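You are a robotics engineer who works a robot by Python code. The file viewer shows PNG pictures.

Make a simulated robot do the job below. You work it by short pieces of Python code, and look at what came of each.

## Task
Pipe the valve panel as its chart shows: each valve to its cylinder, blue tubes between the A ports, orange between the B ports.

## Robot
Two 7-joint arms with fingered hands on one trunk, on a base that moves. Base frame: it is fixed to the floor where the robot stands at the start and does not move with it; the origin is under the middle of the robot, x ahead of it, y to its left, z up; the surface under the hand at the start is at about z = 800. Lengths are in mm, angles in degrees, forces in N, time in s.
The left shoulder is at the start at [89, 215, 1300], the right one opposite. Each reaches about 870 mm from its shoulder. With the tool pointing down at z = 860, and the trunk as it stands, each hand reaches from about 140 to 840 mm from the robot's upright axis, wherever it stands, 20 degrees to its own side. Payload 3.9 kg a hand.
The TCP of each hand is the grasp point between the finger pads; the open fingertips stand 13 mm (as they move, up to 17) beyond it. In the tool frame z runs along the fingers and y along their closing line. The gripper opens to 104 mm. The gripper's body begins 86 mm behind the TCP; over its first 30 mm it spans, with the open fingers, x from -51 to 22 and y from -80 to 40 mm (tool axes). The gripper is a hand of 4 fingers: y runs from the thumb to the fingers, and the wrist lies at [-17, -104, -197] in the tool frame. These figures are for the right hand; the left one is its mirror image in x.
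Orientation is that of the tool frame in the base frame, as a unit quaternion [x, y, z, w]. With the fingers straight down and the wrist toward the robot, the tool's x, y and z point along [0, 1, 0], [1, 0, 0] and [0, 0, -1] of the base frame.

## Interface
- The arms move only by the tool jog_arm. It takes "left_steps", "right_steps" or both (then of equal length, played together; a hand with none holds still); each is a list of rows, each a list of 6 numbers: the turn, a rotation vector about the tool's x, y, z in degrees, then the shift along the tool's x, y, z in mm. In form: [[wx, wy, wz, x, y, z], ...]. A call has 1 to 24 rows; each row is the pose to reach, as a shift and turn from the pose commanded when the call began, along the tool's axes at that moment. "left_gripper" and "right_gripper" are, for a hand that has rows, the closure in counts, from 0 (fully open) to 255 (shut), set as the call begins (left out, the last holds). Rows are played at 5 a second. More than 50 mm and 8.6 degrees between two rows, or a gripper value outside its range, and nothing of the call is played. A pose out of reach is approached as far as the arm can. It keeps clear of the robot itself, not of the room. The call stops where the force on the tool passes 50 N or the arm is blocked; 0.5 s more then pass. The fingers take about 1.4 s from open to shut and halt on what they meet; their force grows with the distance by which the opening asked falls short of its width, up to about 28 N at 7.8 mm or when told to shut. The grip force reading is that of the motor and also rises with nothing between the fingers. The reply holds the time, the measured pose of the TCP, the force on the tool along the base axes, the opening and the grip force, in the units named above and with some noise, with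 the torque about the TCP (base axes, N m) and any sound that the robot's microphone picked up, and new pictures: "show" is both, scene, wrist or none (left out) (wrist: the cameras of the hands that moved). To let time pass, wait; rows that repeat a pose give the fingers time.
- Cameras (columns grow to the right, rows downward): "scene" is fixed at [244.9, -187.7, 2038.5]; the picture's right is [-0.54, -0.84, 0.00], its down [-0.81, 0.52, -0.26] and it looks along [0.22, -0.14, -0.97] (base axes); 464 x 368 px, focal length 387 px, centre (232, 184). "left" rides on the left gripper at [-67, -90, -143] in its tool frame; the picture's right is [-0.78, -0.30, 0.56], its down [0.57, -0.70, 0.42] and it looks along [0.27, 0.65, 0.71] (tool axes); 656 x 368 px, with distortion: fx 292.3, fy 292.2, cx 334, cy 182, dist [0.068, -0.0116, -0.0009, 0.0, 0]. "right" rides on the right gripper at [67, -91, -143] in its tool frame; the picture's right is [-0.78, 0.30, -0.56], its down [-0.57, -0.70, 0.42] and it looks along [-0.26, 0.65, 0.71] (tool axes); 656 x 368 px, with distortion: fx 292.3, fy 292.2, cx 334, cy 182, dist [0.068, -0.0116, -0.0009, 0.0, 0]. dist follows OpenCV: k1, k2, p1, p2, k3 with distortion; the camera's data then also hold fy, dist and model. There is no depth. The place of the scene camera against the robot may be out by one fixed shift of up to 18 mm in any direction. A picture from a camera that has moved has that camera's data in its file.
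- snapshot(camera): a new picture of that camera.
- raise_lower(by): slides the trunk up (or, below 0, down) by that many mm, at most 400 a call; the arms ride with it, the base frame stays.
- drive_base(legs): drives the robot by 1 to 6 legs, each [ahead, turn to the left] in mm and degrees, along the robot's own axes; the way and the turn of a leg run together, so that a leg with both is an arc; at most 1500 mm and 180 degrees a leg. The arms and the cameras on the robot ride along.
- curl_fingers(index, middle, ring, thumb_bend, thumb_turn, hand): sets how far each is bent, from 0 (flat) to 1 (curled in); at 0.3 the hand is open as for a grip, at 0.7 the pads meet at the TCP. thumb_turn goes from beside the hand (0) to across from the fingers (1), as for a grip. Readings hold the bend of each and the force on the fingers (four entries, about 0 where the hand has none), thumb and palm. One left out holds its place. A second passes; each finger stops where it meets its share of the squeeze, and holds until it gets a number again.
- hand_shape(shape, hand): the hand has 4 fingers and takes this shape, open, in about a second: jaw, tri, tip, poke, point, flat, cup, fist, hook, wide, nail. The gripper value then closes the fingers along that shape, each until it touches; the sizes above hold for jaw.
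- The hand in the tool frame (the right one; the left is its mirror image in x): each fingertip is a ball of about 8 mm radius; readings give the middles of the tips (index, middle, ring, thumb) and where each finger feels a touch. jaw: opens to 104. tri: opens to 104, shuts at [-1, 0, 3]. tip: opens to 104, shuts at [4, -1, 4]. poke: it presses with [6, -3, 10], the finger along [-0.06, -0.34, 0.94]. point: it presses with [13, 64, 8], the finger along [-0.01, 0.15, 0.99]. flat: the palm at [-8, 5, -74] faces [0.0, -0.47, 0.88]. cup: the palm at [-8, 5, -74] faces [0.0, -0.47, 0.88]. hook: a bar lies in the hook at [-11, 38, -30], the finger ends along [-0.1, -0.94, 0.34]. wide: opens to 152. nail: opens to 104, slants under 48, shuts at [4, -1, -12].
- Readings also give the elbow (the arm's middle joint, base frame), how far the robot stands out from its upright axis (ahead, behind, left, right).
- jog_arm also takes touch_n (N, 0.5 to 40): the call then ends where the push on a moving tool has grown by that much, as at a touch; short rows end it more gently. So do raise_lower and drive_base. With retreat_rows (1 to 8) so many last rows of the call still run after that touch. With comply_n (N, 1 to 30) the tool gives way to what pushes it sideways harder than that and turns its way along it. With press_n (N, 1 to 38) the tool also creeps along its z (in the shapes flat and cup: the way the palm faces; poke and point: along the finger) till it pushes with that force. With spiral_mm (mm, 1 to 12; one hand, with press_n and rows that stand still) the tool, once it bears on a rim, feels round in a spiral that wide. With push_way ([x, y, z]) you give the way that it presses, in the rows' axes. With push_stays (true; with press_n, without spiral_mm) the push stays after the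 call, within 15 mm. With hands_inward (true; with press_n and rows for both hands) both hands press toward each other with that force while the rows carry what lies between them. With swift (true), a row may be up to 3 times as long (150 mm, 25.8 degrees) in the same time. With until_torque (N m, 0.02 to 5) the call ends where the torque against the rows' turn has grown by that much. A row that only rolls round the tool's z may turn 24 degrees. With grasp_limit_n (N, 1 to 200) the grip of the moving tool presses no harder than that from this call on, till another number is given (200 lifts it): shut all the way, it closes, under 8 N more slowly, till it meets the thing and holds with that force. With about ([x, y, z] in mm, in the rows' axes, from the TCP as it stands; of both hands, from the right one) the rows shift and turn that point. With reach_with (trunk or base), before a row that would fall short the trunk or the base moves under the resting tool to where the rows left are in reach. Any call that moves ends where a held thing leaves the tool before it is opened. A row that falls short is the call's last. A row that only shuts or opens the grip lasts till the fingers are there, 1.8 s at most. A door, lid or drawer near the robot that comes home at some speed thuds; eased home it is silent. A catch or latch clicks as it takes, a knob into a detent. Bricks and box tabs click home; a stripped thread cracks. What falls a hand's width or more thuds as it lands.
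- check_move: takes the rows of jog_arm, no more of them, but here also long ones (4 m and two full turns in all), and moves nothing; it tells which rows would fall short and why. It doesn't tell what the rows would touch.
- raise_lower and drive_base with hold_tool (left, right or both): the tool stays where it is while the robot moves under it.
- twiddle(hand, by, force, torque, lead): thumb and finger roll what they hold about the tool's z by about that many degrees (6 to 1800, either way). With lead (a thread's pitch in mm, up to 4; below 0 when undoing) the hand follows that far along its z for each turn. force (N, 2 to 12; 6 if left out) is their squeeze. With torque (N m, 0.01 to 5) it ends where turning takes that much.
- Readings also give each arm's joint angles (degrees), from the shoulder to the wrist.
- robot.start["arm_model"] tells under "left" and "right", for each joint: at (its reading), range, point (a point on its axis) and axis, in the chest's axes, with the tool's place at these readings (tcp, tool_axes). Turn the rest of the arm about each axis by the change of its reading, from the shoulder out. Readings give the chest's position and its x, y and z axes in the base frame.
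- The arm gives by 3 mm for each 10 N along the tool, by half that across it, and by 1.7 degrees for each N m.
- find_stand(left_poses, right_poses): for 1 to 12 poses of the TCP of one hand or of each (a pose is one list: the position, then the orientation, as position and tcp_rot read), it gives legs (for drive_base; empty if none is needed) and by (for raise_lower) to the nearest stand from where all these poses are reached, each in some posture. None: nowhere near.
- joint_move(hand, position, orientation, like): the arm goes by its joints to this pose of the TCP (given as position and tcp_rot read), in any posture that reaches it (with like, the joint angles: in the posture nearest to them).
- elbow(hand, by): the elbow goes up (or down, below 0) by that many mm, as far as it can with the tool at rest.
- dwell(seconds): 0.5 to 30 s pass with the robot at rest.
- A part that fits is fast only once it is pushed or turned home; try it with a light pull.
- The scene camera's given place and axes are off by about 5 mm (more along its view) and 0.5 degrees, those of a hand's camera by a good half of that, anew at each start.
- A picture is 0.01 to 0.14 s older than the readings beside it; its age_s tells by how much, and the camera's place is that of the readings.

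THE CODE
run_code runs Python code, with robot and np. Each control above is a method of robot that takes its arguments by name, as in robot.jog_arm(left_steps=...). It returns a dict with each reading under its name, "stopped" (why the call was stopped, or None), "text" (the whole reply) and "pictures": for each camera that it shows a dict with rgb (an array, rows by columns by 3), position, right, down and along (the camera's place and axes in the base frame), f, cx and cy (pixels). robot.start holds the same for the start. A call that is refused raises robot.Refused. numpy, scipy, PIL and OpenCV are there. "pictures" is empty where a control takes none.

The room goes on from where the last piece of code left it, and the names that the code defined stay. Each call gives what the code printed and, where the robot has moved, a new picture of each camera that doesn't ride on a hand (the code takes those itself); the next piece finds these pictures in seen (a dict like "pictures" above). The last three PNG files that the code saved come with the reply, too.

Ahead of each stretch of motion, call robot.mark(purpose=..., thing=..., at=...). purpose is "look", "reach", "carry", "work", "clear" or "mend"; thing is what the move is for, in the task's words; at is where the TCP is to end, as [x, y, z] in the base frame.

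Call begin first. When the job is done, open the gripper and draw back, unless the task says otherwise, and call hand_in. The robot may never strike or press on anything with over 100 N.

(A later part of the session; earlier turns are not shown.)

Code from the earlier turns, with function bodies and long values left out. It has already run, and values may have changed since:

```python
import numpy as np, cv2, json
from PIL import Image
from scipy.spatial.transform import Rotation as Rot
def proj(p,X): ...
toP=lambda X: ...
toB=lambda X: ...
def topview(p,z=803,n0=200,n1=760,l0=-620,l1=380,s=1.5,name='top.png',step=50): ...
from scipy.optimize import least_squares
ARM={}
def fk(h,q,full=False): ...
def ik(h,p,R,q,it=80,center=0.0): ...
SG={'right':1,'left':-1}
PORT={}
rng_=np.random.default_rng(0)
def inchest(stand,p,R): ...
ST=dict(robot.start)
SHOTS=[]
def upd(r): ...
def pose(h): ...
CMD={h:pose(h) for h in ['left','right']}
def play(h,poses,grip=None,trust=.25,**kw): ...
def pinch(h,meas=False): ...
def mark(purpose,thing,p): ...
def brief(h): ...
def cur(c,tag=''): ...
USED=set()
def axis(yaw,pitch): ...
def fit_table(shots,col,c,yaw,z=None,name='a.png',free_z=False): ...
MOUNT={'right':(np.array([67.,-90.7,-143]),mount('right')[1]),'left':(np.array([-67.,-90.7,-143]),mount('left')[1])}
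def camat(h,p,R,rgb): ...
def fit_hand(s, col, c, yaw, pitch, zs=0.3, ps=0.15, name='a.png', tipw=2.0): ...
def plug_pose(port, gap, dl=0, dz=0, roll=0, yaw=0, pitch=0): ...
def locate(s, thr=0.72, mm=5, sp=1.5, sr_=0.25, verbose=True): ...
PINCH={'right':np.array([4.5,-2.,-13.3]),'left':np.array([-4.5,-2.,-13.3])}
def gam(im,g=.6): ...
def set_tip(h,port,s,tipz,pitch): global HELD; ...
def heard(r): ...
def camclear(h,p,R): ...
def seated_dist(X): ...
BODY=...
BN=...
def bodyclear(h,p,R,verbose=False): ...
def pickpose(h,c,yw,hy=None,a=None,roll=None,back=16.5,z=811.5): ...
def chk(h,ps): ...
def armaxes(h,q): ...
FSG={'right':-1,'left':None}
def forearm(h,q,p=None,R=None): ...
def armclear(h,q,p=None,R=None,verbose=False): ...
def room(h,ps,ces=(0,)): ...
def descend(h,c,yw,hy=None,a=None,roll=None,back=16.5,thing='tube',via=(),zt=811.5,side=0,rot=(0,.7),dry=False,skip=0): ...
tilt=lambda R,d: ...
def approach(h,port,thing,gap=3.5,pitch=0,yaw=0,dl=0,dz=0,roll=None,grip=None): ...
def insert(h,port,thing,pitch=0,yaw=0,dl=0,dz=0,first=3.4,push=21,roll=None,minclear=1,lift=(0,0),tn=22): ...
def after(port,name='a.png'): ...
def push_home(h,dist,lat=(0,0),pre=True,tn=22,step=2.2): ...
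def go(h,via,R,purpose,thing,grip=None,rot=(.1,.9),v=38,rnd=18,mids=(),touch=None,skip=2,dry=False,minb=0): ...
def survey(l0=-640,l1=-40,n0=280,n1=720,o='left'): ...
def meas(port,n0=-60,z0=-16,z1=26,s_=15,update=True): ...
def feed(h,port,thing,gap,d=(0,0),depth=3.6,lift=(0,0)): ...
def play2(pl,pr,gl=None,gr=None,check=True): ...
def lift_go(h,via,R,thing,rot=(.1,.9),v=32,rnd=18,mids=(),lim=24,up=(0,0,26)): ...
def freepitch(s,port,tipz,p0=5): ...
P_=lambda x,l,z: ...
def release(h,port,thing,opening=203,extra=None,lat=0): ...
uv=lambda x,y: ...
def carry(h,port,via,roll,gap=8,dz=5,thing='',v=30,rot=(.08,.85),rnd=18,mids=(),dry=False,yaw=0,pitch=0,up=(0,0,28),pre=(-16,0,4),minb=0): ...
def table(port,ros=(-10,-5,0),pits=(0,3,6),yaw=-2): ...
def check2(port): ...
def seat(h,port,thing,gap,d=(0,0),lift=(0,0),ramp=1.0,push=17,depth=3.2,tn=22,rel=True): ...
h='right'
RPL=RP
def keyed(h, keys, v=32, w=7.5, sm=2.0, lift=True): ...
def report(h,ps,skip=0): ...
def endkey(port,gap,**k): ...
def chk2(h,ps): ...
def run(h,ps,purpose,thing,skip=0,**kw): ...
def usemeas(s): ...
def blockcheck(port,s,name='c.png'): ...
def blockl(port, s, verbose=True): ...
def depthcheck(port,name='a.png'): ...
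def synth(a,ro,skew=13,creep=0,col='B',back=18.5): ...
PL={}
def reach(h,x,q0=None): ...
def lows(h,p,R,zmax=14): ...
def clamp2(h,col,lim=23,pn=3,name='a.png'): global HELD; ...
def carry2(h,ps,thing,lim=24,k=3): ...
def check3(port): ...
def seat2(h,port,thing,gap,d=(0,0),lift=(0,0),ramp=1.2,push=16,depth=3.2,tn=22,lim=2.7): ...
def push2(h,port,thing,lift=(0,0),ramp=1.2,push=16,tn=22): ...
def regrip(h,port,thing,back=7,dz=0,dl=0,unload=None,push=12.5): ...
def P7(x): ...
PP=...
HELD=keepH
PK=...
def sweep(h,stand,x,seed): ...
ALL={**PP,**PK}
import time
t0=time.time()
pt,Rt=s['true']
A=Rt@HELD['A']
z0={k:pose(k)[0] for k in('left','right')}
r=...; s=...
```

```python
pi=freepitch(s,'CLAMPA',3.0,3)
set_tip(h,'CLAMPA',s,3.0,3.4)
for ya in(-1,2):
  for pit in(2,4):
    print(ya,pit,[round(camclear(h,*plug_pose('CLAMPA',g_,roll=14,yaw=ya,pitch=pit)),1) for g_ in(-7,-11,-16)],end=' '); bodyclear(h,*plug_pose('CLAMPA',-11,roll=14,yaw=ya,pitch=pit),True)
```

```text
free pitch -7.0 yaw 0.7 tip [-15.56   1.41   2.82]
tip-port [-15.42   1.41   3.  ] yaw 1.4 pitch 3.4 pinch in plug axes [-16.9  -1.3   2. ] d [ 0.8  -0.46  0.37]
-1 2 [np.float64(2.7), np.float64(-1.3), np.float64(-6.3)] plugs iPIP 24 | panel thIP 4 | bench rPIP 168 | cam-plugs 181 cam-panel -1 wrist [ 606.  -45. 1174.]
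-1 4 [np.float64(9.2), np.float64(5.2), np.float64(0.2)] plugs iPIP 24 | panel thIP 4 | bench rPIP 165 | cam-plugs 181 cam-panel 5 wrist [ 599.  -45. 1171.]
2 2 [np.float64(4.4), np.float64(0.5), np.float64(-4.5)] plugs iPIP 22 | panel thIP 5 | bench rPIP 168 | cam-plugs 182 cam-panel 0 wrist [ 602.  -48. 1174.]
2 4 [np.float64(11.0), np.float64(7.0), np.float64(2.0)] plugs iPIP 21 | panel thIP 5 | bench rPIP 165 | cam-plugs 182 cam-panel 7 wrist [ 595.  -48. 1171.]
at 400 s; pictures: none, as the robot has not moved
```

```python
approach(h,'CLAMPA','blue tube to CLAMP A',gap=4.5,pitch=4.5,yaw=-1.5,dl=-.2,dz=-.3,roll=14)
s,so=check3('CLAMPA')
```

```text
right t 400.7 pinch [ 634.7 -111.2  975. ] cmd [ 634.4 -111.3  976. ] F [0.1 0.3 0.1] w 4.2 gf 10.7 ff [11.5, 0.0, 0.1, 0.1, 11.5, 0.0] q [  33   -2  -35   74   -3 -108  162] el [ 276. -199. 1116.] chest z 1350.2
   tips [8.3, 8.6, -12.2] [-3.0, -13.0, -13.0] stopped: None {} {'right_touch': [[5.1, 3.6, -10.6], None, None, [-0.2, -7.2, -10.9]]}
locate [0. 0. 0. 0. 0. 0.] {}
hand cam: tip-port [-4.14 -0.3  -1.23] yaw -1.6 cam-port [ -1.  13. 162.]
free pitch -5.0 yaw -2.3 tip [-4.22 -0.19 -0.01]
at 401 s; pictures: scene, a.png, b.png, c.png
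```

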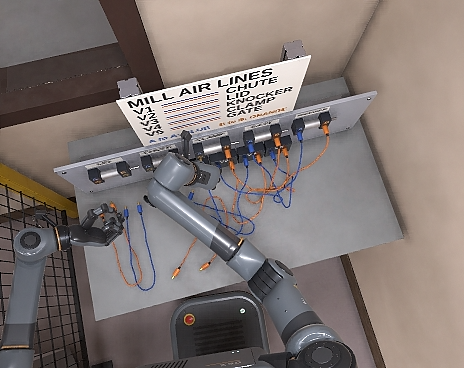

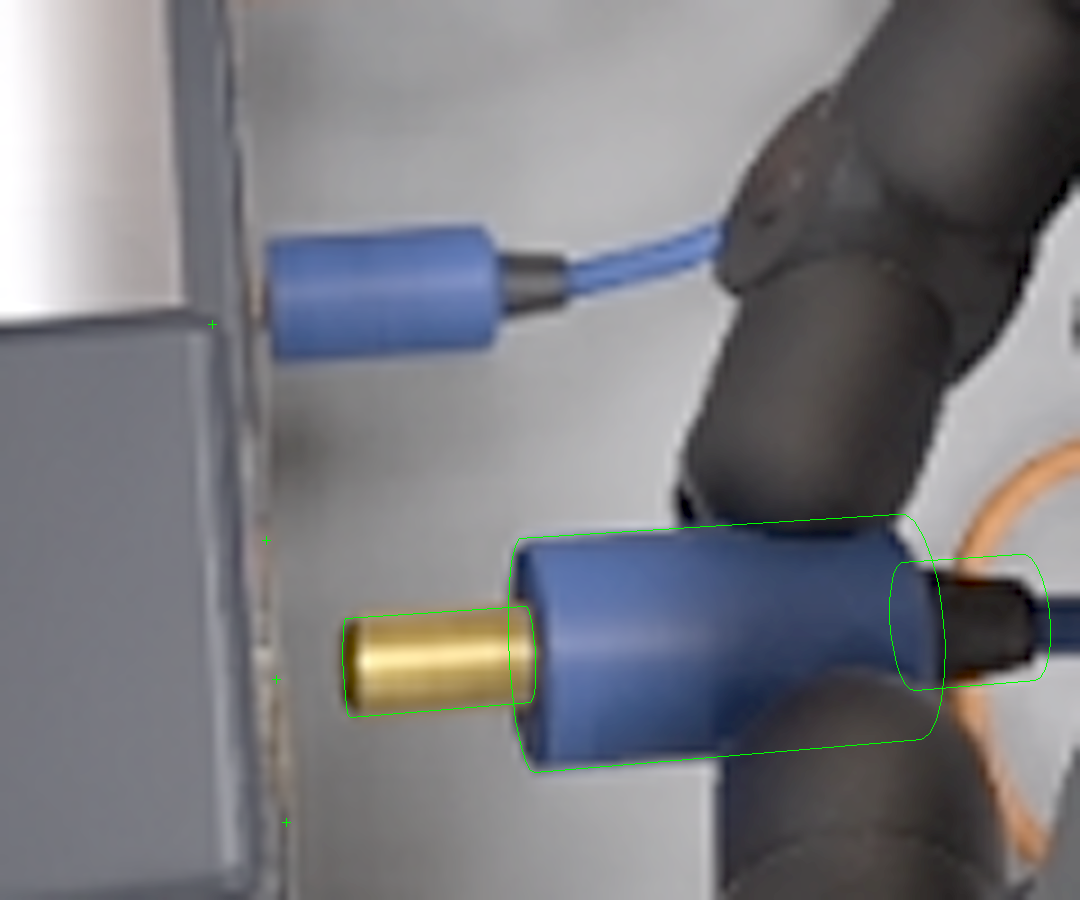

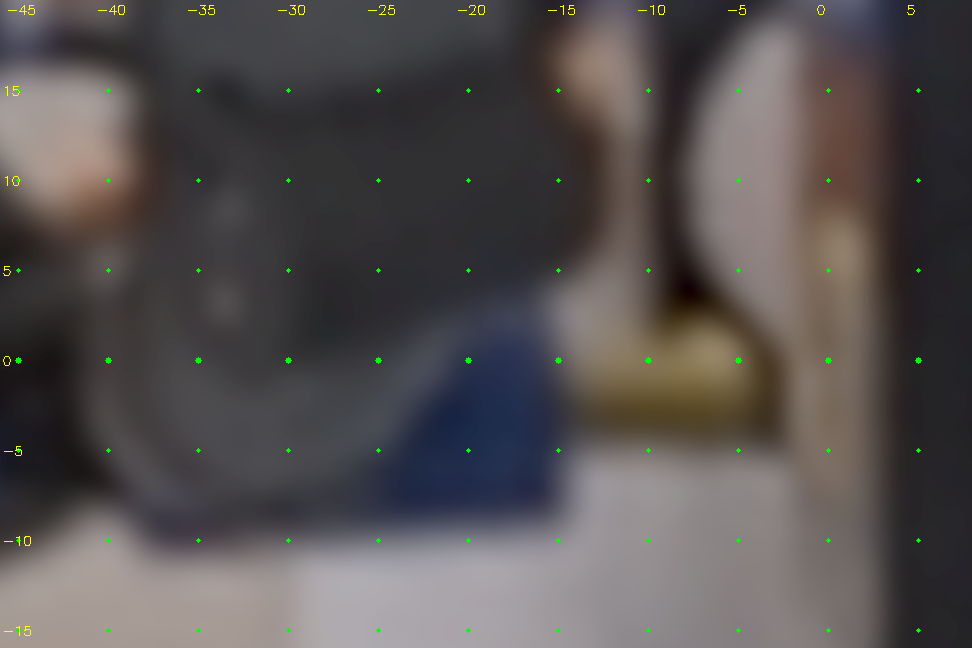

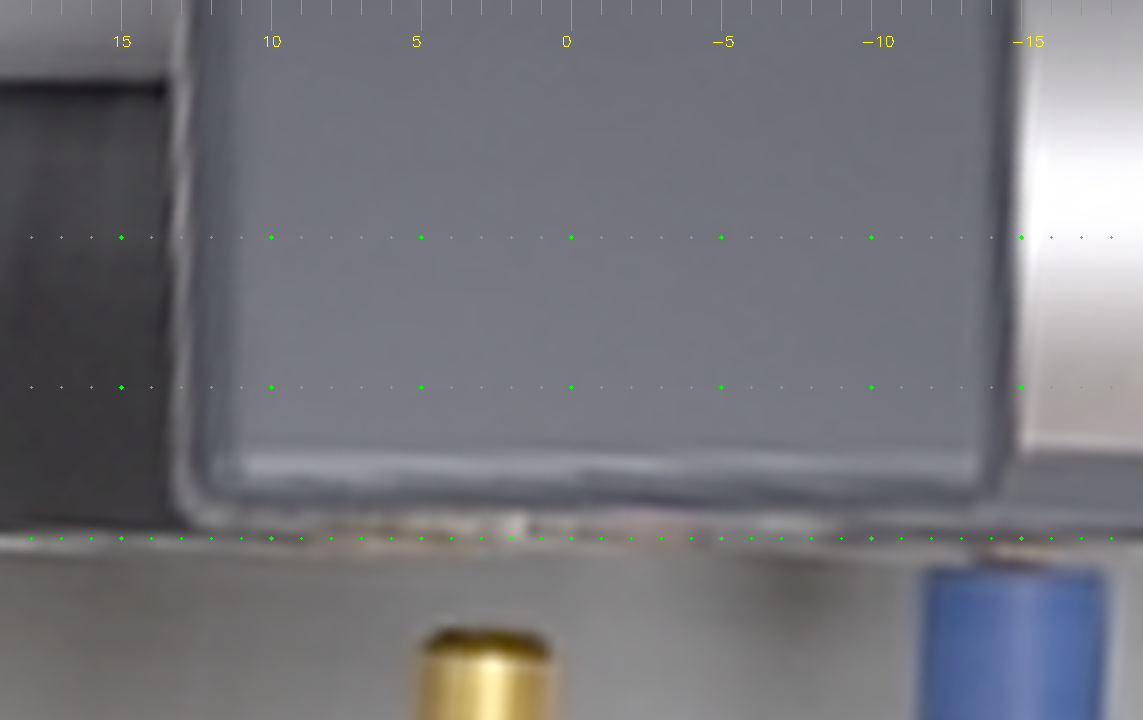

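```python
def seat3(h,port,thing,gap,d=(0,0),lift=(0,0),ramp=1.2,push=14,depth=3.2,lim=2.7,opening=203):
    F0=toP(ST[h+'_ft_force']); p,R=CMD[h]; o=np.array([0,d[0],d[1]]); mark('work',thing,p+[gap+11,d[0],d[1]])
    xs=np.linspace(0,gap+depth,int(np.ceil((gap+depth)/2.0))+1)[1:]
    r=play(h,[(p+o+[x,0,0],R) for x in xs],touch_n=5,trust=0); F=toP(ST[h+'_ft_force']); print('fed F',F.round(1),r['stopped'],'thumb',ST[h+'_fingertips'][3])
    if r['stopped'] or F[0]-.5*F0[0]<-lim: brief(h); return False
    return push3(h,port,thing,lift,ramp,push,opening)
def push3(h,port,thing,lift=(0,0),ramp=1.2,push=14,opening=203,first=6):
    p,R=CMD[h]; xs=np.r_[([.8] if abs(lift[1])>1 else []),np.linspace(0,first,4)[1:],first,first]
    ps=[(p+[x,lift[0]+.4*ramp*x/first,lift[1]],R) for x in xs]
    r=play(h,ps,grip=255,grasp_limit_n=28,trust=0); print('at seal F',toP(ST[h+'_ft_force']).round(1),'ff',ST[h+'_finger forces'],heard(r))
    if heard(r)!='snap':
        p,R=CMD[h]; ps=[(p+[x,.6*ramp*min(1,x/8),0],R) for x in np.r_[np.arange(3,push,3),push,push]]
        r=play(h,ps,touch_n=22,trust=0)
        if not r['stopped']: CMD[h]=ps[-1]
    brief(h); print('HEARD',heard(r),'moved',(pose(h)[0]-p).round(1))
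    if heard(r)=='snap': return release(h,port,thing,lat=-ramp,opening=opening)
    return False
ok=seat3(h,'CLAMPA','blue tube into CLAMP A',4.1,d=(-.7,.9),lift=(0,2.4),push=13); print(ok)
s,so=after('CLAMPA')
```

```text
fed F [-2.   0.9  0. ] None thumb [-3.0, -13.0, -13.0]
at seal F [-5.  -0.7 -1.2] ff [26.8, 0.0, 0.0, 0.0, 24.7, 0.0] None
right t 405.3 pinch [ 654.2 -112.3  977.7] cmd [ 660.7 -110.8  979.3] F [-17.   -2.3  -0.7] w 3.6 gf 28.0 ff [28.6, 0.0, 0.0, 0.1, 27.1, 0.0] q [  37   -2  -34   68    0 -106  162] el [ 296. -198. 1133.] chest z 1349.4
   tips [8.3, 8.6, -12.2] [-5.5, -10.1, -14.8] stopped: None {'heard': 'snap'} {'right_touch': [[4.7, 4.1, -10.5], None, None, [-2.0, -5.9, -11.8]]}
HEARD snap moved [ 6.5 -0.9 -1.6]
PULL [ 3.8 -1.9 -1.7] pinch [ 652.7 -112.   977.6]
True
at 407 s; pictures: scene, a.png
```

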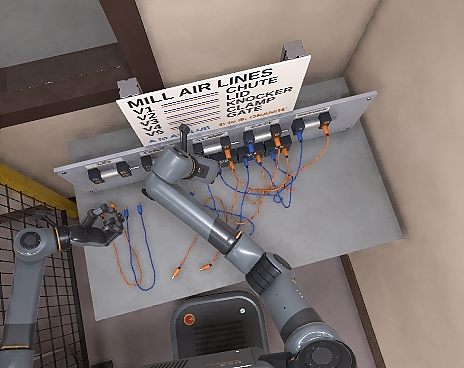

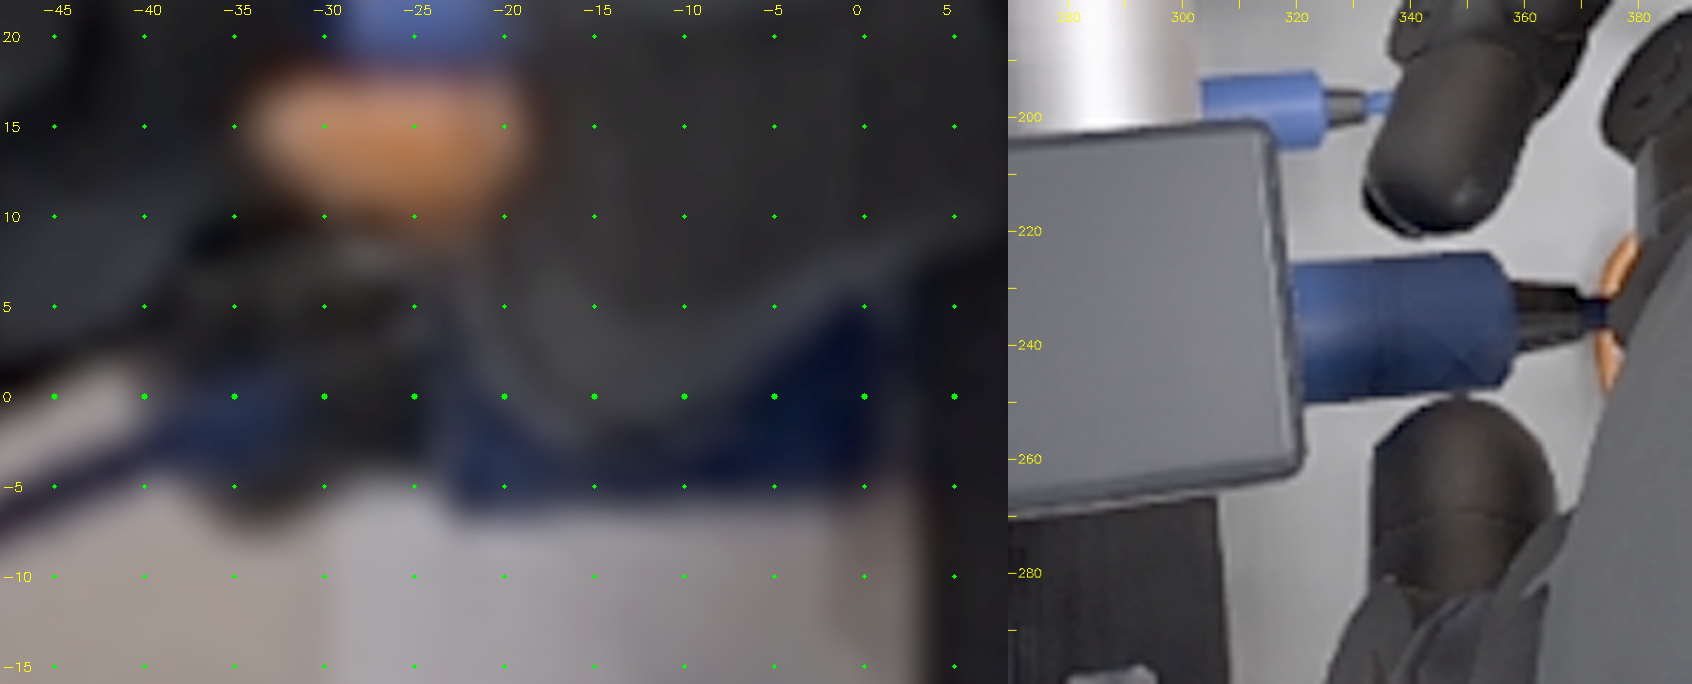

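```python
print(USED)
sc,so=survey(l0=-280,l1=320,n0=300,n1=720)
Image.fromarray(gam(topview(so['pk'],z=806,l0=-280,l1=320,n0=300,n1=720,s=2.2,name=None,step=50),.8)).save('c.png')
```

```text
{'KNOCKERB', 'GATEA', 'CLAMPB', 'V5B', 'V3B', 'GATEB', 'V3A', 'V4B', 'KNOCKERA', 'CLAMPA', 'V5A', 'V4A'}
at 407 s; pictures: a.png, b.png, c.png
```

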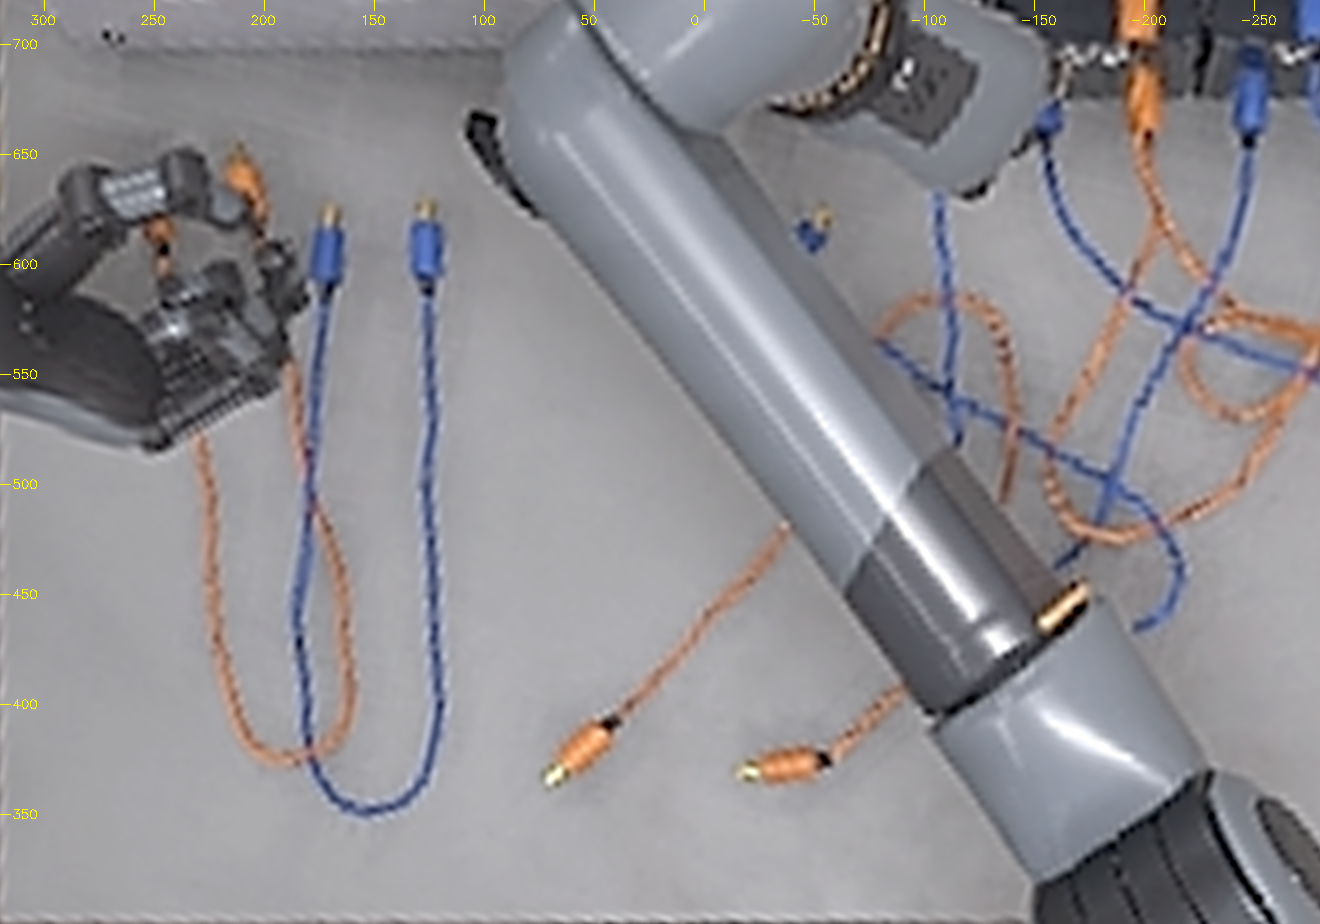

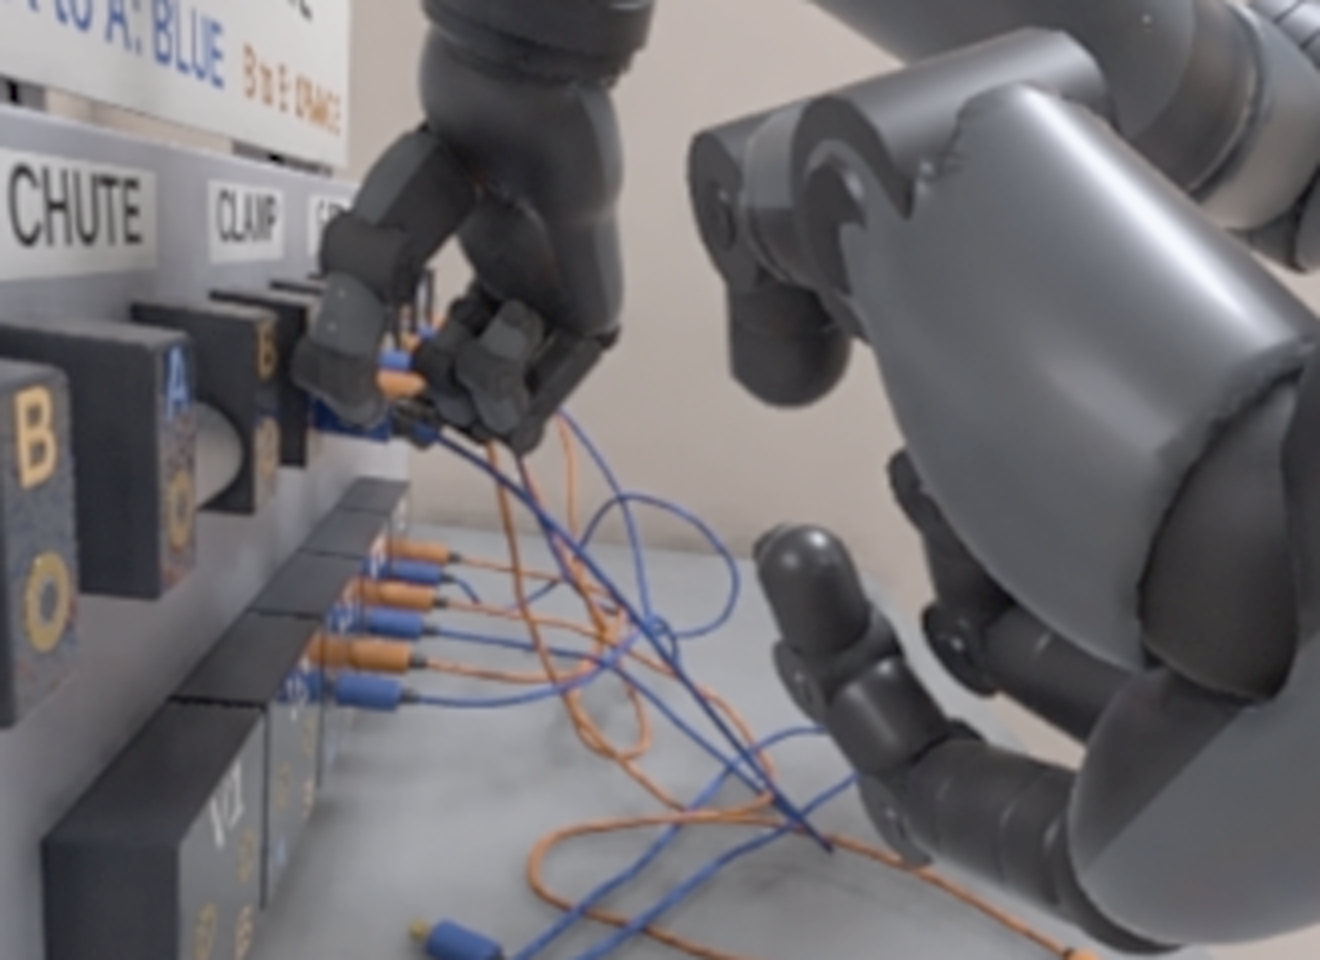

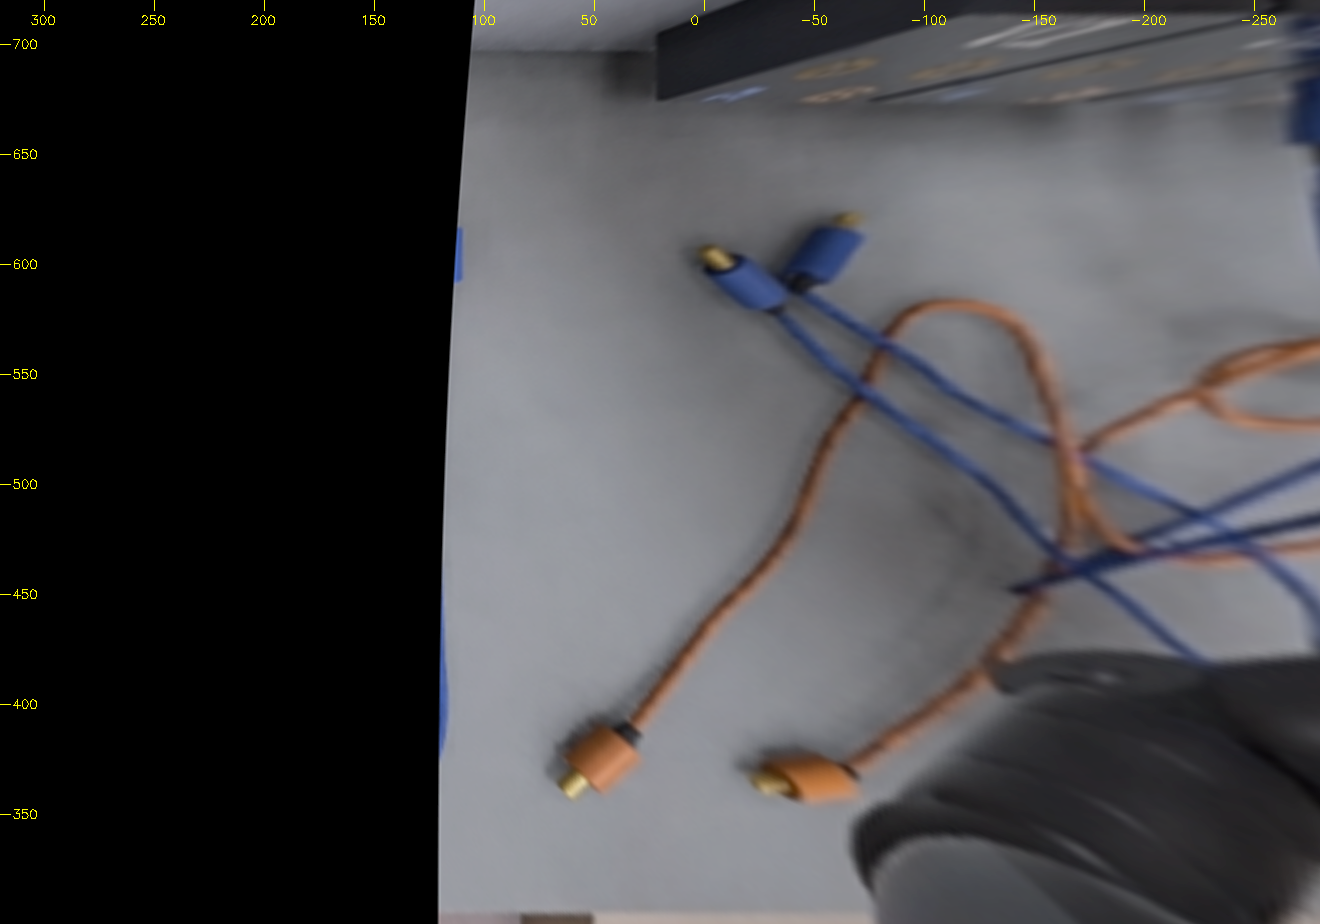

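```python
so['pc']=so['pk']
PL['B2a']=fit_table([so],'B',[598,-8],42,name='a.png'); PL['B2b']=fit_table([so],'B',[613,-57],-35,name='b.png'); PL['O3b']=fit_table([so],'O',[366,-30],92,name=None); PL['O3a']=fit_table([so],'O',[370,58],140,name=None); print(PL)
def plugdist(h,x,pl,opn=3):
    p,R=x; X=p+(BODY[:,:3]*[SG[h],1,1])@R.T; r=BODY[:,3].copy(); nm=list(BN)
    X=np.vstack([X,p+np.array([[9,18,-12],[0,-20,-13.3],[10,27,-13],[0,-29,-17]])@R.T]); r=np.r_[r,8,8,8,8]; nm+=['itip','ttip','i2','t2']
    c,y=pl; a=axis(y,0)[:,0]; t=np.clip((X-c)@a,-33,0); rr=np.where(t<-24.5,3.5,7); d=np.linalg.norm(X-(c+t[:,None]*a),axis=1)-r-rr
    return nm[d.argmin()],round(d.min(),1)
for hy in(15,25,35,45):
    print('B2a',hy,[plugdist(h,pickpose(h,*PL['B2a'],hy,a,ro,back=b,z=810.8),PL['B2b']) for a,ro,b in((26,9,18),(26,3,18),(26,9,15))])
for hy in(-45,-35,-25):
    print('B2b',hy,[plugdist(h,pickpose(h,*PL['B2b'],hy,a,ro,back=b,z=810.8),PL['B2a']) for a,ro,b in((26,9,18),(26,15,18),(26,9,15))],lows(h,*pickpose(h,*PL['B2b'],hy,26,9,back=18,z=810.8),7))
```

```text
{'B2a': (array([598.9,  -7.8, 807.7]), np.float64(52.522180705468315)), 'B2b': (array([611.6, -57.4, 807.7]), np.float64(-38.712662209366705)), 'B3a': (array([491.5,  22.7, 807.7]), np.float64(26.326539198334476)), 'B3b': (array([441.5,  32.4, 807.7]), np.float64(65.53637125746793)), 'O3b': (array([366.5, -32.7, 807.7]), np.float64(96.4811648700246)), 'O3a': (array([369.1,  57.6, 807.7]), np.float64(132.39346818354173))}
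B2a 15 [('i2', np.float64(-14.3)), ('i2', np.float64(-11.3)), ('i2', np.float64(-12.2))]
B2a 25 [('i2', np.float64(-10.4)), ('i2', np.float64(-9.2)), ('i2', np.float64(-7.4))]
B2a 35 [('iDIP', np.float64(-5.4)), ('i2', np.float64(-4.8)), ('iDIP', np.float64(-3.4))]
B2a 45 [('iDIP', np.float64(-2.2)), ('iDIP', np.float64(-0.4)), ('mPIP', np.float64(-3.5))]
B2b -45 [('mDIP', np.float64(2.8)), ('mDIP', np.float64(2.2)), ('mDIP', np.float64(2.7))] [('thD', [607, -28], 8, np.float64(6.7)), ('iDIP', [580, -65], 8, np.float64(6.6)), ('mPIP', [557, -55], 10, np.float64(5.7)), ('rPIP', [545, -37], 10, np.float64(-0.6)), ('rDIP', [561, -21], 9, np.float64(6.2))]
B2b -35 [('thIP', np.float64(1.8)), ('ttip', np.float64(3.4)), ('thIP', np.float64(4.0))] [('thD', [604, -27], 8, np.float64(6.7)), ('iDIP', [583, -68], 8, np.float64(6.6)), ('mPIP', [559, -62], 10, np.float64(5.7)), ('rPIP', [544, -46], 10, np.float64(-0.6)), ('rDIP', [557, -28], 9, np.float64(6.2))]
B2b -25 [('thIP', np.float64(-1.1)), ('ttip', np.float64(0.6)), ('thIP', np.float64(0.7))] [('thD', [601, -26], 8, np.float64(6.7)), ('iDIP', [587, -70], 8, np.float64(6.6)), ('mPIP', [562, -69], 10, np.float64(5.7)), ('rPIP', [545, -55], 10, np.float64(-0.6)), ('rDIP', [555, -35], 9, np.float64(6.2))]
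at 407 s; pictures: a.png, b.png
```

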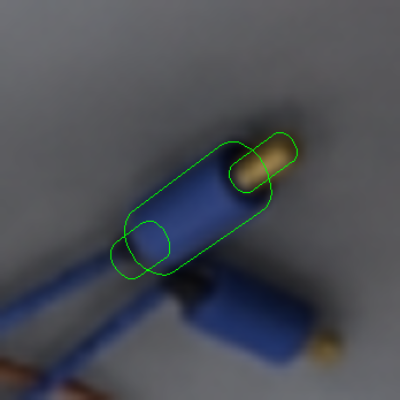

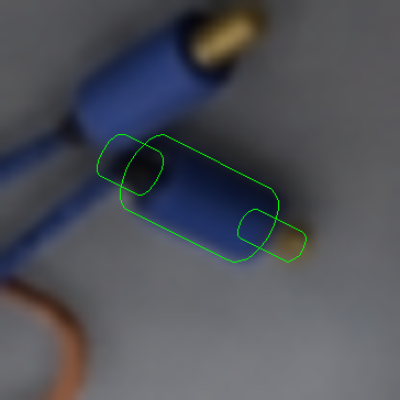

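```python
keepH=HELD; HELD=synth(26,9,20,4)
PP={k:plug_pose(k,-16,roll=ro,yaw=-2,pitch=2) for k,ro in(('V1A',15),('CHUTEA',15),('V1B',15),('CHUTEB',15),('V2A',15),('LIDA',20),('V2B',4),('LIDB',20))}
HELD=keepH
PK={k:pickpose(h,np.array(c),y,hy,26,9) for k,c,y,hy in(('B2a',[599,-8],52,50),('B2b',[612,-57],-38,-32),('O3a',[369,58],132,120),('O3b',[366,-33],96,85),('B1a',[616,171],-3,-8),('B1b',[619,126],0,-8),('O1a',[636,253],8,3),('O1b',[645,212],14,6))}
ALL={**PP,**PK}; print(list(ALL))
def standFK(h,st,q):
    A=Rot.from_euler('z',st[2],degrees=True).as_matrix(); c=np.array([st[0],st[1],st[3]]); p,R,pts,axs=fk(h,q,True); return c+A@p,A@R,c+pts@A.T,axs@A.T
def spheres(h,st,q):
    p,R,pts,axs=standFK(h,st,q); B=np.c_[p+(BODY[:,:3]*[SG[h],1,1])@R.T,BODY[:,3]]; W=pts[5]; a6=axs[5]*FSG[h]; a5=axs[4]*np.sign(axs[4]@(pts[5]-pts[3]))
    F=np.array([np.r_[W+a6*d+a5*e,r_] for d,e,r_ in [(-15,0,38),(15,0,38),(45,0,36),(76,0,25),(66,-80,36),(68,-160,38),(30,-240,45)]]); t,M=MOUNT[h]
    return np.vstack([B,F,np.r_[pts[3],55],np.r_[p+R@(t+M@[0,0,-15]),22]]),p,R
STANDS=[(48,5,36,1350),(0,10,36,1350),(-40,14,38,1320),(-7,88,44,1330),(0,100,30,1330),(20,60,30,1340)]
RES={}
for st in STANDS:
    RES[st]=[sweep(h,st,x,np.array([20,5,-30,80,-25,-95,140.])) for x in ALL.values()]; print(st,[int(r[0]) for r in RES[st]])
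```

```text
['V1A', 'CHUTEA', 'V1B', 'CHUTEB', 'V2A', 'LIDA', 'V2B', 'LIDB', 'B2a', 'B2b', 'O3a', 'O3b', 'B1a', 'B1b', 'O1a', 'O1b']
(48, 5, 36, 1350) [11, 3, 13, 4, 16, 2, 17, 4, 41, 2, 35, 23, -2, 2, -13, 3]
(0, 10, 36, 1350) [13, 6, 16, 8, 19, 5, 19, 7, 44, 4, 38, 27, 0, 3, -99, 3]
(-40, 14, 38, 1320) [16, 7, 19, 8, 20, 9, 20, 7, 46, 8, 35, 26, 4, 8, -99, 9]
(-7, 88, 44, 1330) [19, 7, 20, 10, 22, 5, 23, 5, 34, 12, 23, 3, 10, 13, 11, 16]
(0, 100, 30, 1330) [17, 7, 20, 8, 23, 6, 22, 6, 46, 10, 37, 19, 7, 11, 6, 13]
(20, 60, 30, 1340) [13, 5, 16, 7, 20, 6, 20, 5, 47, 6, 36, 25, 1, 6, 0, 8]
at 407 s; pictures: none, as the robot has not moved
```

```python
def rightcloud(st,keys=None):
    out=[]
    for k,r_ in zip(ALL,RES[st]):
        if keys and k not in keys: continue
        S=spheres('right',st,r_[1])[0]; out+= [S,S+[-30,0,50,0]] if k in PK else [S,S+[-45,0,0,0]]
    return np.vstack(out)
TG=np.array([PORT[k]+[-15,0,0] for k in PP])
def obs_opt(st,cloud,campos,seeds,targets=TG,w=1):
    lo,hi=ARM['left']['rng'].T; ql=np.array(ST['left_joint angles'])
    def res(q,v=False):
        S,p,R=spheres('left',st,q); pc=camat('left',p,R,None); uv_=proj(pc,toB(targets)); cp=toP(pc['position']); uu=uv_[:,0]-334
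        D=(np.linalg.norm(S[:,None,:3]-cloud[None,:,:3],axis=2)-S[:,None,3]-cloud[None,:,3]).min(1); m=np.minimum(q-lo,hi-q)
        if v: print('cam',cp.round(),'pinch',(p+R@PINCH['left']).round(),'q',q.round(),'clear %.0f'%D.min(),'lmax %.0f nmax %.0f zmin %.0f'%((S[:,1]+S[:,3]).max(),(S[:,0]+S[:,3]).max(),(S[:,2]-S[:,3]).min()),'\n',uv_.round().astype(int).tolist())
        return np.r_[(cp-campos)/[15,60,25],np.maximum(0,60-uu)/5,np.maximum(0,uu-280)/10,np.maximum(0,abs(uv_[:,1]-184)-150)/5,np.maximum(0,45-D)/4,np.maximum(0,S[:,1]+S[:,3]-605)/4,np.maximum(0,S[:,0]+S[:,3]-635)/4,np.maximum(0,860-S[:,2]+S[:,3])/4,np.maximum(0,14-m)/2,(q-ql)/60*w]
    out=[least_squares(res,s_,diff_step=1e-3,max_nfev=40) for s_ in seeds]; out.sort(key=lambda o:o.cost)
    for o in out[:2]: print('cost %.1f'%o.cost,end=' '); res(o.x,True)
    return out[0].x
ql=np.array(ST['left_joint angles']); seeds=[ql+rng_.normal(0,18,7)*(i>0)+[35,-20,0,-40,0,0,0] for i in range(5)]
st=(0,100,30,1330); t0=time.time()
qo=obs_opt(st,rightcloud(st),np.array([560,480,960]),seeds); print(time.time()-t0)
qo1=obs_opt(st,rightcloud(st,['V1A','CHUTEA','V1B','CHUTEB','B2a','B2b','O3a','O3b']),np.array([560,430,960]),seeds,TG[:4])
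```

```text
Traceback (most recent call last):
  File "code262", line 21, in <module>
    qo=obs_opt(st,rightcloud(st),np.array([560,480,960]),seeds); print(time.time()-t0)
  File "code262", line 16, in obs_opt
    out=[least_squares(res,s_,diff_step=1e-3,max_nfev=40) for s_ in seeds]; out.sort(key=lambda o:o.cost)
         ~~~~~~~~~~~~~^^^^^^^^^^^^^^^^^^^^^^^^^^^^^^^^^^^
  File "code262", line 12, in res
    S,p,R=spheres('left',st,q); pc=camat('left',p,R,None); uv_=proj(pc,toB(targets)); cp=toP(pc['position']); uu=uv_[:,0]-334
          ~~~~~~~^^^^^^^^^^^^^
  File "code261", line 10, in spheres
    p,R,pts,axs=standFK(h,st,q); B=np.c_[p+(BODY[:,:3]*[SG[h],1,1])@R.T,BODY[:,3]]; W=pts[5]; a6=axs[5]*FSG[h]; a5=axs[4]*np.sign(axs[4]@(pts[5]-pts[3]))
                                                                                                 ~~~~~~^~~~~~~
TypeError: unsupported operand type(s) for *: 'float' and 'NoneType'
at 407 s; pictures: none, as the robot has not moved
```

```python
aR=fk('right',ARM['right']['q0'],True)[3][5]*FSG['right']; aL=fk('left',ARM['left']['q0'],True)[3][5]; print(ARM['right']['q0'],ARM['left']['q0'],aR,aL)
FSG['left']=float(np.sign(aL@(aR*[1,-1,1])))
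S,p,R=spheres('left',(48.5,4.8,-5.7,1350),ql); print(S[-9:].round())
t0=time.time()
qo=obs_opt(st,rightcloud(st),np.array([560,480,960]),seeds); print(time.time()-t0)
qo1=obs_opt(st,rightcloud(st,['V1A','CHUTEA','V1B','CHUTEB','B2a','B2b','O3a','O3b']),np.array([560,430,960]),seeds,TG[:4])
```

```text
[   1.6   81.2   55.2  116.6   91.9 -110.6   20.9] [ 113.1   27.1  -59.1   56.3 -108.1   95.  -129. ] [-0.3  0.9 -0.2] [0.6 0.6 0.5]
[[ 505.  345. 1086.   38.]
 [ 508.  333. 1113.   38.]
 [ 511.  320. 1140.   36.]
 [ 514.  307. 1168.   25.]
 [ 435.  326. 1174.   36.]
 [ 358.  340. 1191.   38.]
 [ 278.  371. 1172.   45.]
 [ 172.  407. 1130.   55.]
 [ 590.  327. 1050.   22.]]
cost 7.1 cam [ 538.  513. 1030.] pinch [ 614.  377. 1100.] q [ 59.   8. -38.  16. -39.  85. -14.] clear 44 lmax 605 nmax 631 zmin 1004 
 [[519, 33], [438, 85], [506, 34], [428, 78], [494, 34], [468, 107], [485, 34], [449, 94]]
cost 7.2 cam [ 537.  512. 1030.] pinch [ 613.  376. 1100.] q [ 59.   8. -37.  17. -39.  85. -13.] clear 44 lmax 605 nmax 630 zmin 1004 
 [[523, 34], [441, 85], [511, 34], [431, 78], [498, 34], [472, 108], [489, 34], [452, 94]]
1.820418119430542
cost 1.1 cam [556. 422. 965.] pinch [553. 251. 963.] q [ 43.   5. -41.  32. -66.  73. -70.] clear 83 lmax 484 nmax 579 zmin 905 
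 [[413, 173], [407, 261], [406, 179], [394, 257]]
cost 1.1 cam [556. 419. 966.] pinch [ 561.  254. 1008.] q [ 41.   1. -31.  31. -64.  80. -65.] clear 66 lmax 492 nmax 578 zmin 945 
 [[426, 96], [406, 185], [417, 103], [394, 181]]
at 407 s; pictures: none, as the robot has not moved
```

```python
qq=ARM['right']['q0']; a=fk('right',qq,True); b=fk('left',qq,True); print(a[0],b[0],a[3][5]*FSG['right'],b[3][5])
FSG['left']=float(np.sign(b[3][5]@(a[3][5]*FSG['right']*[1,-1,1]))); print(FSG)
seeds=[np.array([50,5,-40,25,-60,75,-60.])+rng_.normal(0,25,7)*(i>0) for i in range(14)]
for cp in([560,500,960],[480,480,920]):
    qo=obs_opt(st,rightcloud(st),np.array(cp),seeds)
qo1=obs_opt(st,rightcloud(st,['V1A','CHUTEA','V1B','CHUTEB','B2a','B2b','O3a','O3b']),np.array([570,400,960]),seeds,TG[:4])
C=rightcloud(st); i=np.argsort(-(C[:,1]+C[:,3]))[:12]; print(C[i].round())
```

```text
[ 385.7 -467.2   79.3] [385.8 467.8  79.2] [-0.3  0.9 -0.2] [-0.3 -0.9 -0.2]
{'right': -1, 'left': 1.0}
cost 7.1 cam [ 539.  515. 1032.] pinch [ 614.  377. 1101.] q [ 58.   5. -16.  16. -61.  87. -14.] clear 44 lmax 605 nmax 631 zmin 1007 
 [[511, 33], [432, 85], [498, 34], [423, 79], [486, 34], [464, 106], [477, 34], [444, 93]]
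cost 7.1 cam [ 538.  511. 1027.] pinch [ 614.  376. 1099.] q [ 60.  10. -54.  16. -22.  84. -15.] clear 43 lmax 605 nmax 631 zmin 1001 
 [[526, 34], [442, 85], [513, 34], [433, 78], [501, 34], [472, 109], [492, 33], [454, 94]]
cost 7.0 cam [477. 490. 997.] pinch [ 594.  390. 1073.] q [ 47.   1.   2.  26. -71.  83.  14.] clear 43 lmax 607 nmax 606 zmin 969 
 [[617, 63], [499, 83], [608, 52], [498, 63], [598, 41], [502, 140], [592, 33], [500, 105]]
cost 7.6 cam [478. 490. 996.] pinch [ 594.  390. 1072.] q [  50.   -7.   39.   26. -107.   90.   14.] clear 43 lmax 607 nmax 606 zmin 968 
 [[618, 62], [499, 83], [608, 51], [498, 63], [599, 41], [502, 139], [592, 33], [500, 105]]
cost 1.2 cam [566. 395. 965.] pinch [561. 224. 954.] q [ 42.  -1. -30.  29. -81.  73. -73.] clear 55 lmax 455 nmax 589 zmin 896 
 [[410, 180], [408, 275], [402, 187], [394, 272]]
cost 1.2 cam [566. 394. 966.] pinch [562. 223. 966.] q [ 41.  -2. -27.  29. -80.  75. -74.] clear 55 lmax 458 nmax 588 zmin 905 
 [[410, 158], [408, 252], [402, 165], [394, 249]]
[[ 449.  333. 1007.   36.]
 [ 479.  333.  957.   36.]
 [ 516.  322.  981.   46.]
 [ 486.  322. 1031.   46.]
 [ 424.  341.  991.   25.]
 [ 454.  341.  941.   25.]
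 [ 504.  326.  973.   38.]
 [ 474.  326. 1023.   38.]
 [ 499.  319. 1039.   38.]
 [ 529.  319.  989.   38.]
 [ 614.  323.  980.   22.]
 [ 584.  323. 1030.   22.]]
at 407 s; pictures: none, as the robot has not moved
```

```python
def legs_end(st,legs):
    n,l,hd=st[:3]; out=[]
    for d,t in legs:
        for i in range(20): hd+=t/40; n+=d/20*np.cos(np.radians(hd)); l+=d/20*np.sin(np.radians(hd)); hd+=t/40; out.append((n,l,hd,st[3]))
    return out
st0=(48.5,4.8,-5.7,1350); way1=legs_end(st0,[[-200,0],[0,24]]); way2=legs_end(way1[-1],[[165,13]]); st=tuple(np.round(way2[-1],1)); print(np.round(way1[-1]),st)
RES[st]=[sweep(h,st,x,np.array([20,5,-30,80,-25,-95,140.])) for x in ALL.values()]; print(list(ALL),[int(r[0]) for r in RES[st]])
qo1=obs_opt(st,rightcloud(st,['V1A','CHUTEA','V1B','CHUTEB','B2a','B2b','O3a','O3b']),np.array([560,400,975]),[qo1,qo1+5],TG[:4])
for s_ in way1[::8]+way1[-1:]:
    S=spheres('left',s_,ql)[0]; print(np.round(s_),'left lmax %.0f'%(S[:,1]+S[:,3]).max())
B=toB([-350,20,0]); cand=[]
for i,x in enumerate(SHOTS):
    p=x['p']; d=B-p['position']; q=proj(p,B)
    if d@p['along']>.5*np.linalg.norm(d) and 0<q[0]<p['rgb'].shape[1] and 0<q[1]<368: cand.append((i,x['cam'],x['tag'],q.round().tolist()))
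print(cand)
```

```text
[-151.   25.   18. 1350.] (np.float64(-1.0), np.float64(93.7), np.float64(31.3), np.float64(1350.0))
['V1A', 'CHUTEA', 'V1B', 'CHUTEB', 'V2A', 'LIDA', 'V2B', 'LIDB', 'B2a', 'B2b', 'O3a', 'O3b', 'B1a', 'B1b', 'O1a', 'O1b'] [17, 7, 20, 10, 23, 7, 24, 7, 48, 9, 41, 19, 5, 8, 4, 10]
cost 1.2 cam [556. 394. 981.] pinch [555. 223. 970.] q [ 42.  -2. -30.  29. -82.  73. -70.] clear 57 lmax 453 nmax 579 zmin 914 
 [[414, 171], [409, 264], [406, 179], [394, 262]]
cost 1.2 cam [556. 393. 982.] pinch [552. 222. 966.] q [ 43.  -1. -32.  30. -83.  73. -65.] clear 57 lmax 454 nmax 578 zmin 914 
 [[421, 186], [410, 280], [412, 193], [394, 277]]
[  39.    6.   -6. 1350.] left lmax 463
[ -41.   14.   -6. 1350.] left lmax 471
[-121.   22.   -6. 1350.] left lmax 479
[-151.   25.    0. 1350.] left lmax 493
[-151.   25.   10. 1350.] left lmax 523
[-151.   25.   18. 1350.] left lmax 567
[(74, 'right', 'rolled', [493.0, 193.0]), (77, 'right', 'pushed', [492.0, 193.0]), (79, 'right', 'released', [493.0, 194.0]), (80, 'right', 'O5 hover', [495.0, 124.0]), (83, 'right', 'O5b down', [504.0, 145.0]), (84, 'right', 'held', [504.0, 145.0]), (86, 'right', 'at V3B', [535.0, 224.0]), (98, 'right', 'O5a hover', [563.0, 234.0]), (99, 'right', 'down', [548.0, 191.0]), (100, 'right', 'held', [549.0, 190.0]), (175, 'right', 'B5b hover', [446.0, 136.0]), (176, 'right', 'B5b', [446.0, 136.0]), (178, 'right', 'down', [437.0, 131.0]), (179, 'right', 'held', [437.0, 130.0]), (190, 'right', 'B5a', [444.0, 148.0]), (191, 'right', 'held', [455.0, 152.0]), (192, 'right', 'B5a', [454.0, 152.0]), (193, 'right', 'held', [454.0, 151.0]), (205, 'right', 'pre', [508.0, 337.0]), (207, 'right', 'fed', [510.0, 337.0]), (208, 'right', 'fed', [510.0, 335.0]), (209, 'right', 'fed', [521.0, 303.0]), (210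, 'right', 'fed', [522.0, 303.0]), (211, 'right', 'fed', [522.0, 306.0]), (212, 'right', 'fed', [521.0, 306.0]), (244, 'right', 'at CLAMPA', [531.0, 282.0]), (246, 'right', 'at CLAMPA', [541.0, 272.0]), (249, 'right', 'pushed', [544.0, 271.0])]
at 407 s; pictures: none, as the robot has not moved
```

```python
ims=[]
for i in(175,80,2,1):
    x=SHOTS[i]; p=x['p']; im=np.ascontiguousarray(gam(p['rgb'],.8))
    if im.shape[1]!=656: continue
    for n in(0,-200,-400,-600,-800):
        for l in(-600,-300,0,300):
            B=toB([n,l,0]); d=B-p['position']; q=proj(p,B)
            if d@p['along']>.5*np.linalg.norm(d) and 0<q[0]<656 and 0<q[1]<368: cv2.circle(im,tuple(int(v) for v in q),2,(0,255,0),-1); cv2.putText(im,'%d,%d'%(n//100,l//100),(int(q[0])+3,int(q[1])),0,.33,(255,255,0),1)
    ims.append(im)
while len(ims)<4: ims.append(ims[0]*0)
Image.fromarray(np.vstack([np.hstack(ims[:2]),np.hstack(ims[2:4])])).save('a.png')
Image.fromarray(cv2.resize(gam(sc['p']['rgb'],.7),None,fx=2.5,fy=2.5,interpolation=cv2.INTER_CUBIC)).save('b.png')
```

```text
at 407 s; pictures: a.png, b.png
```

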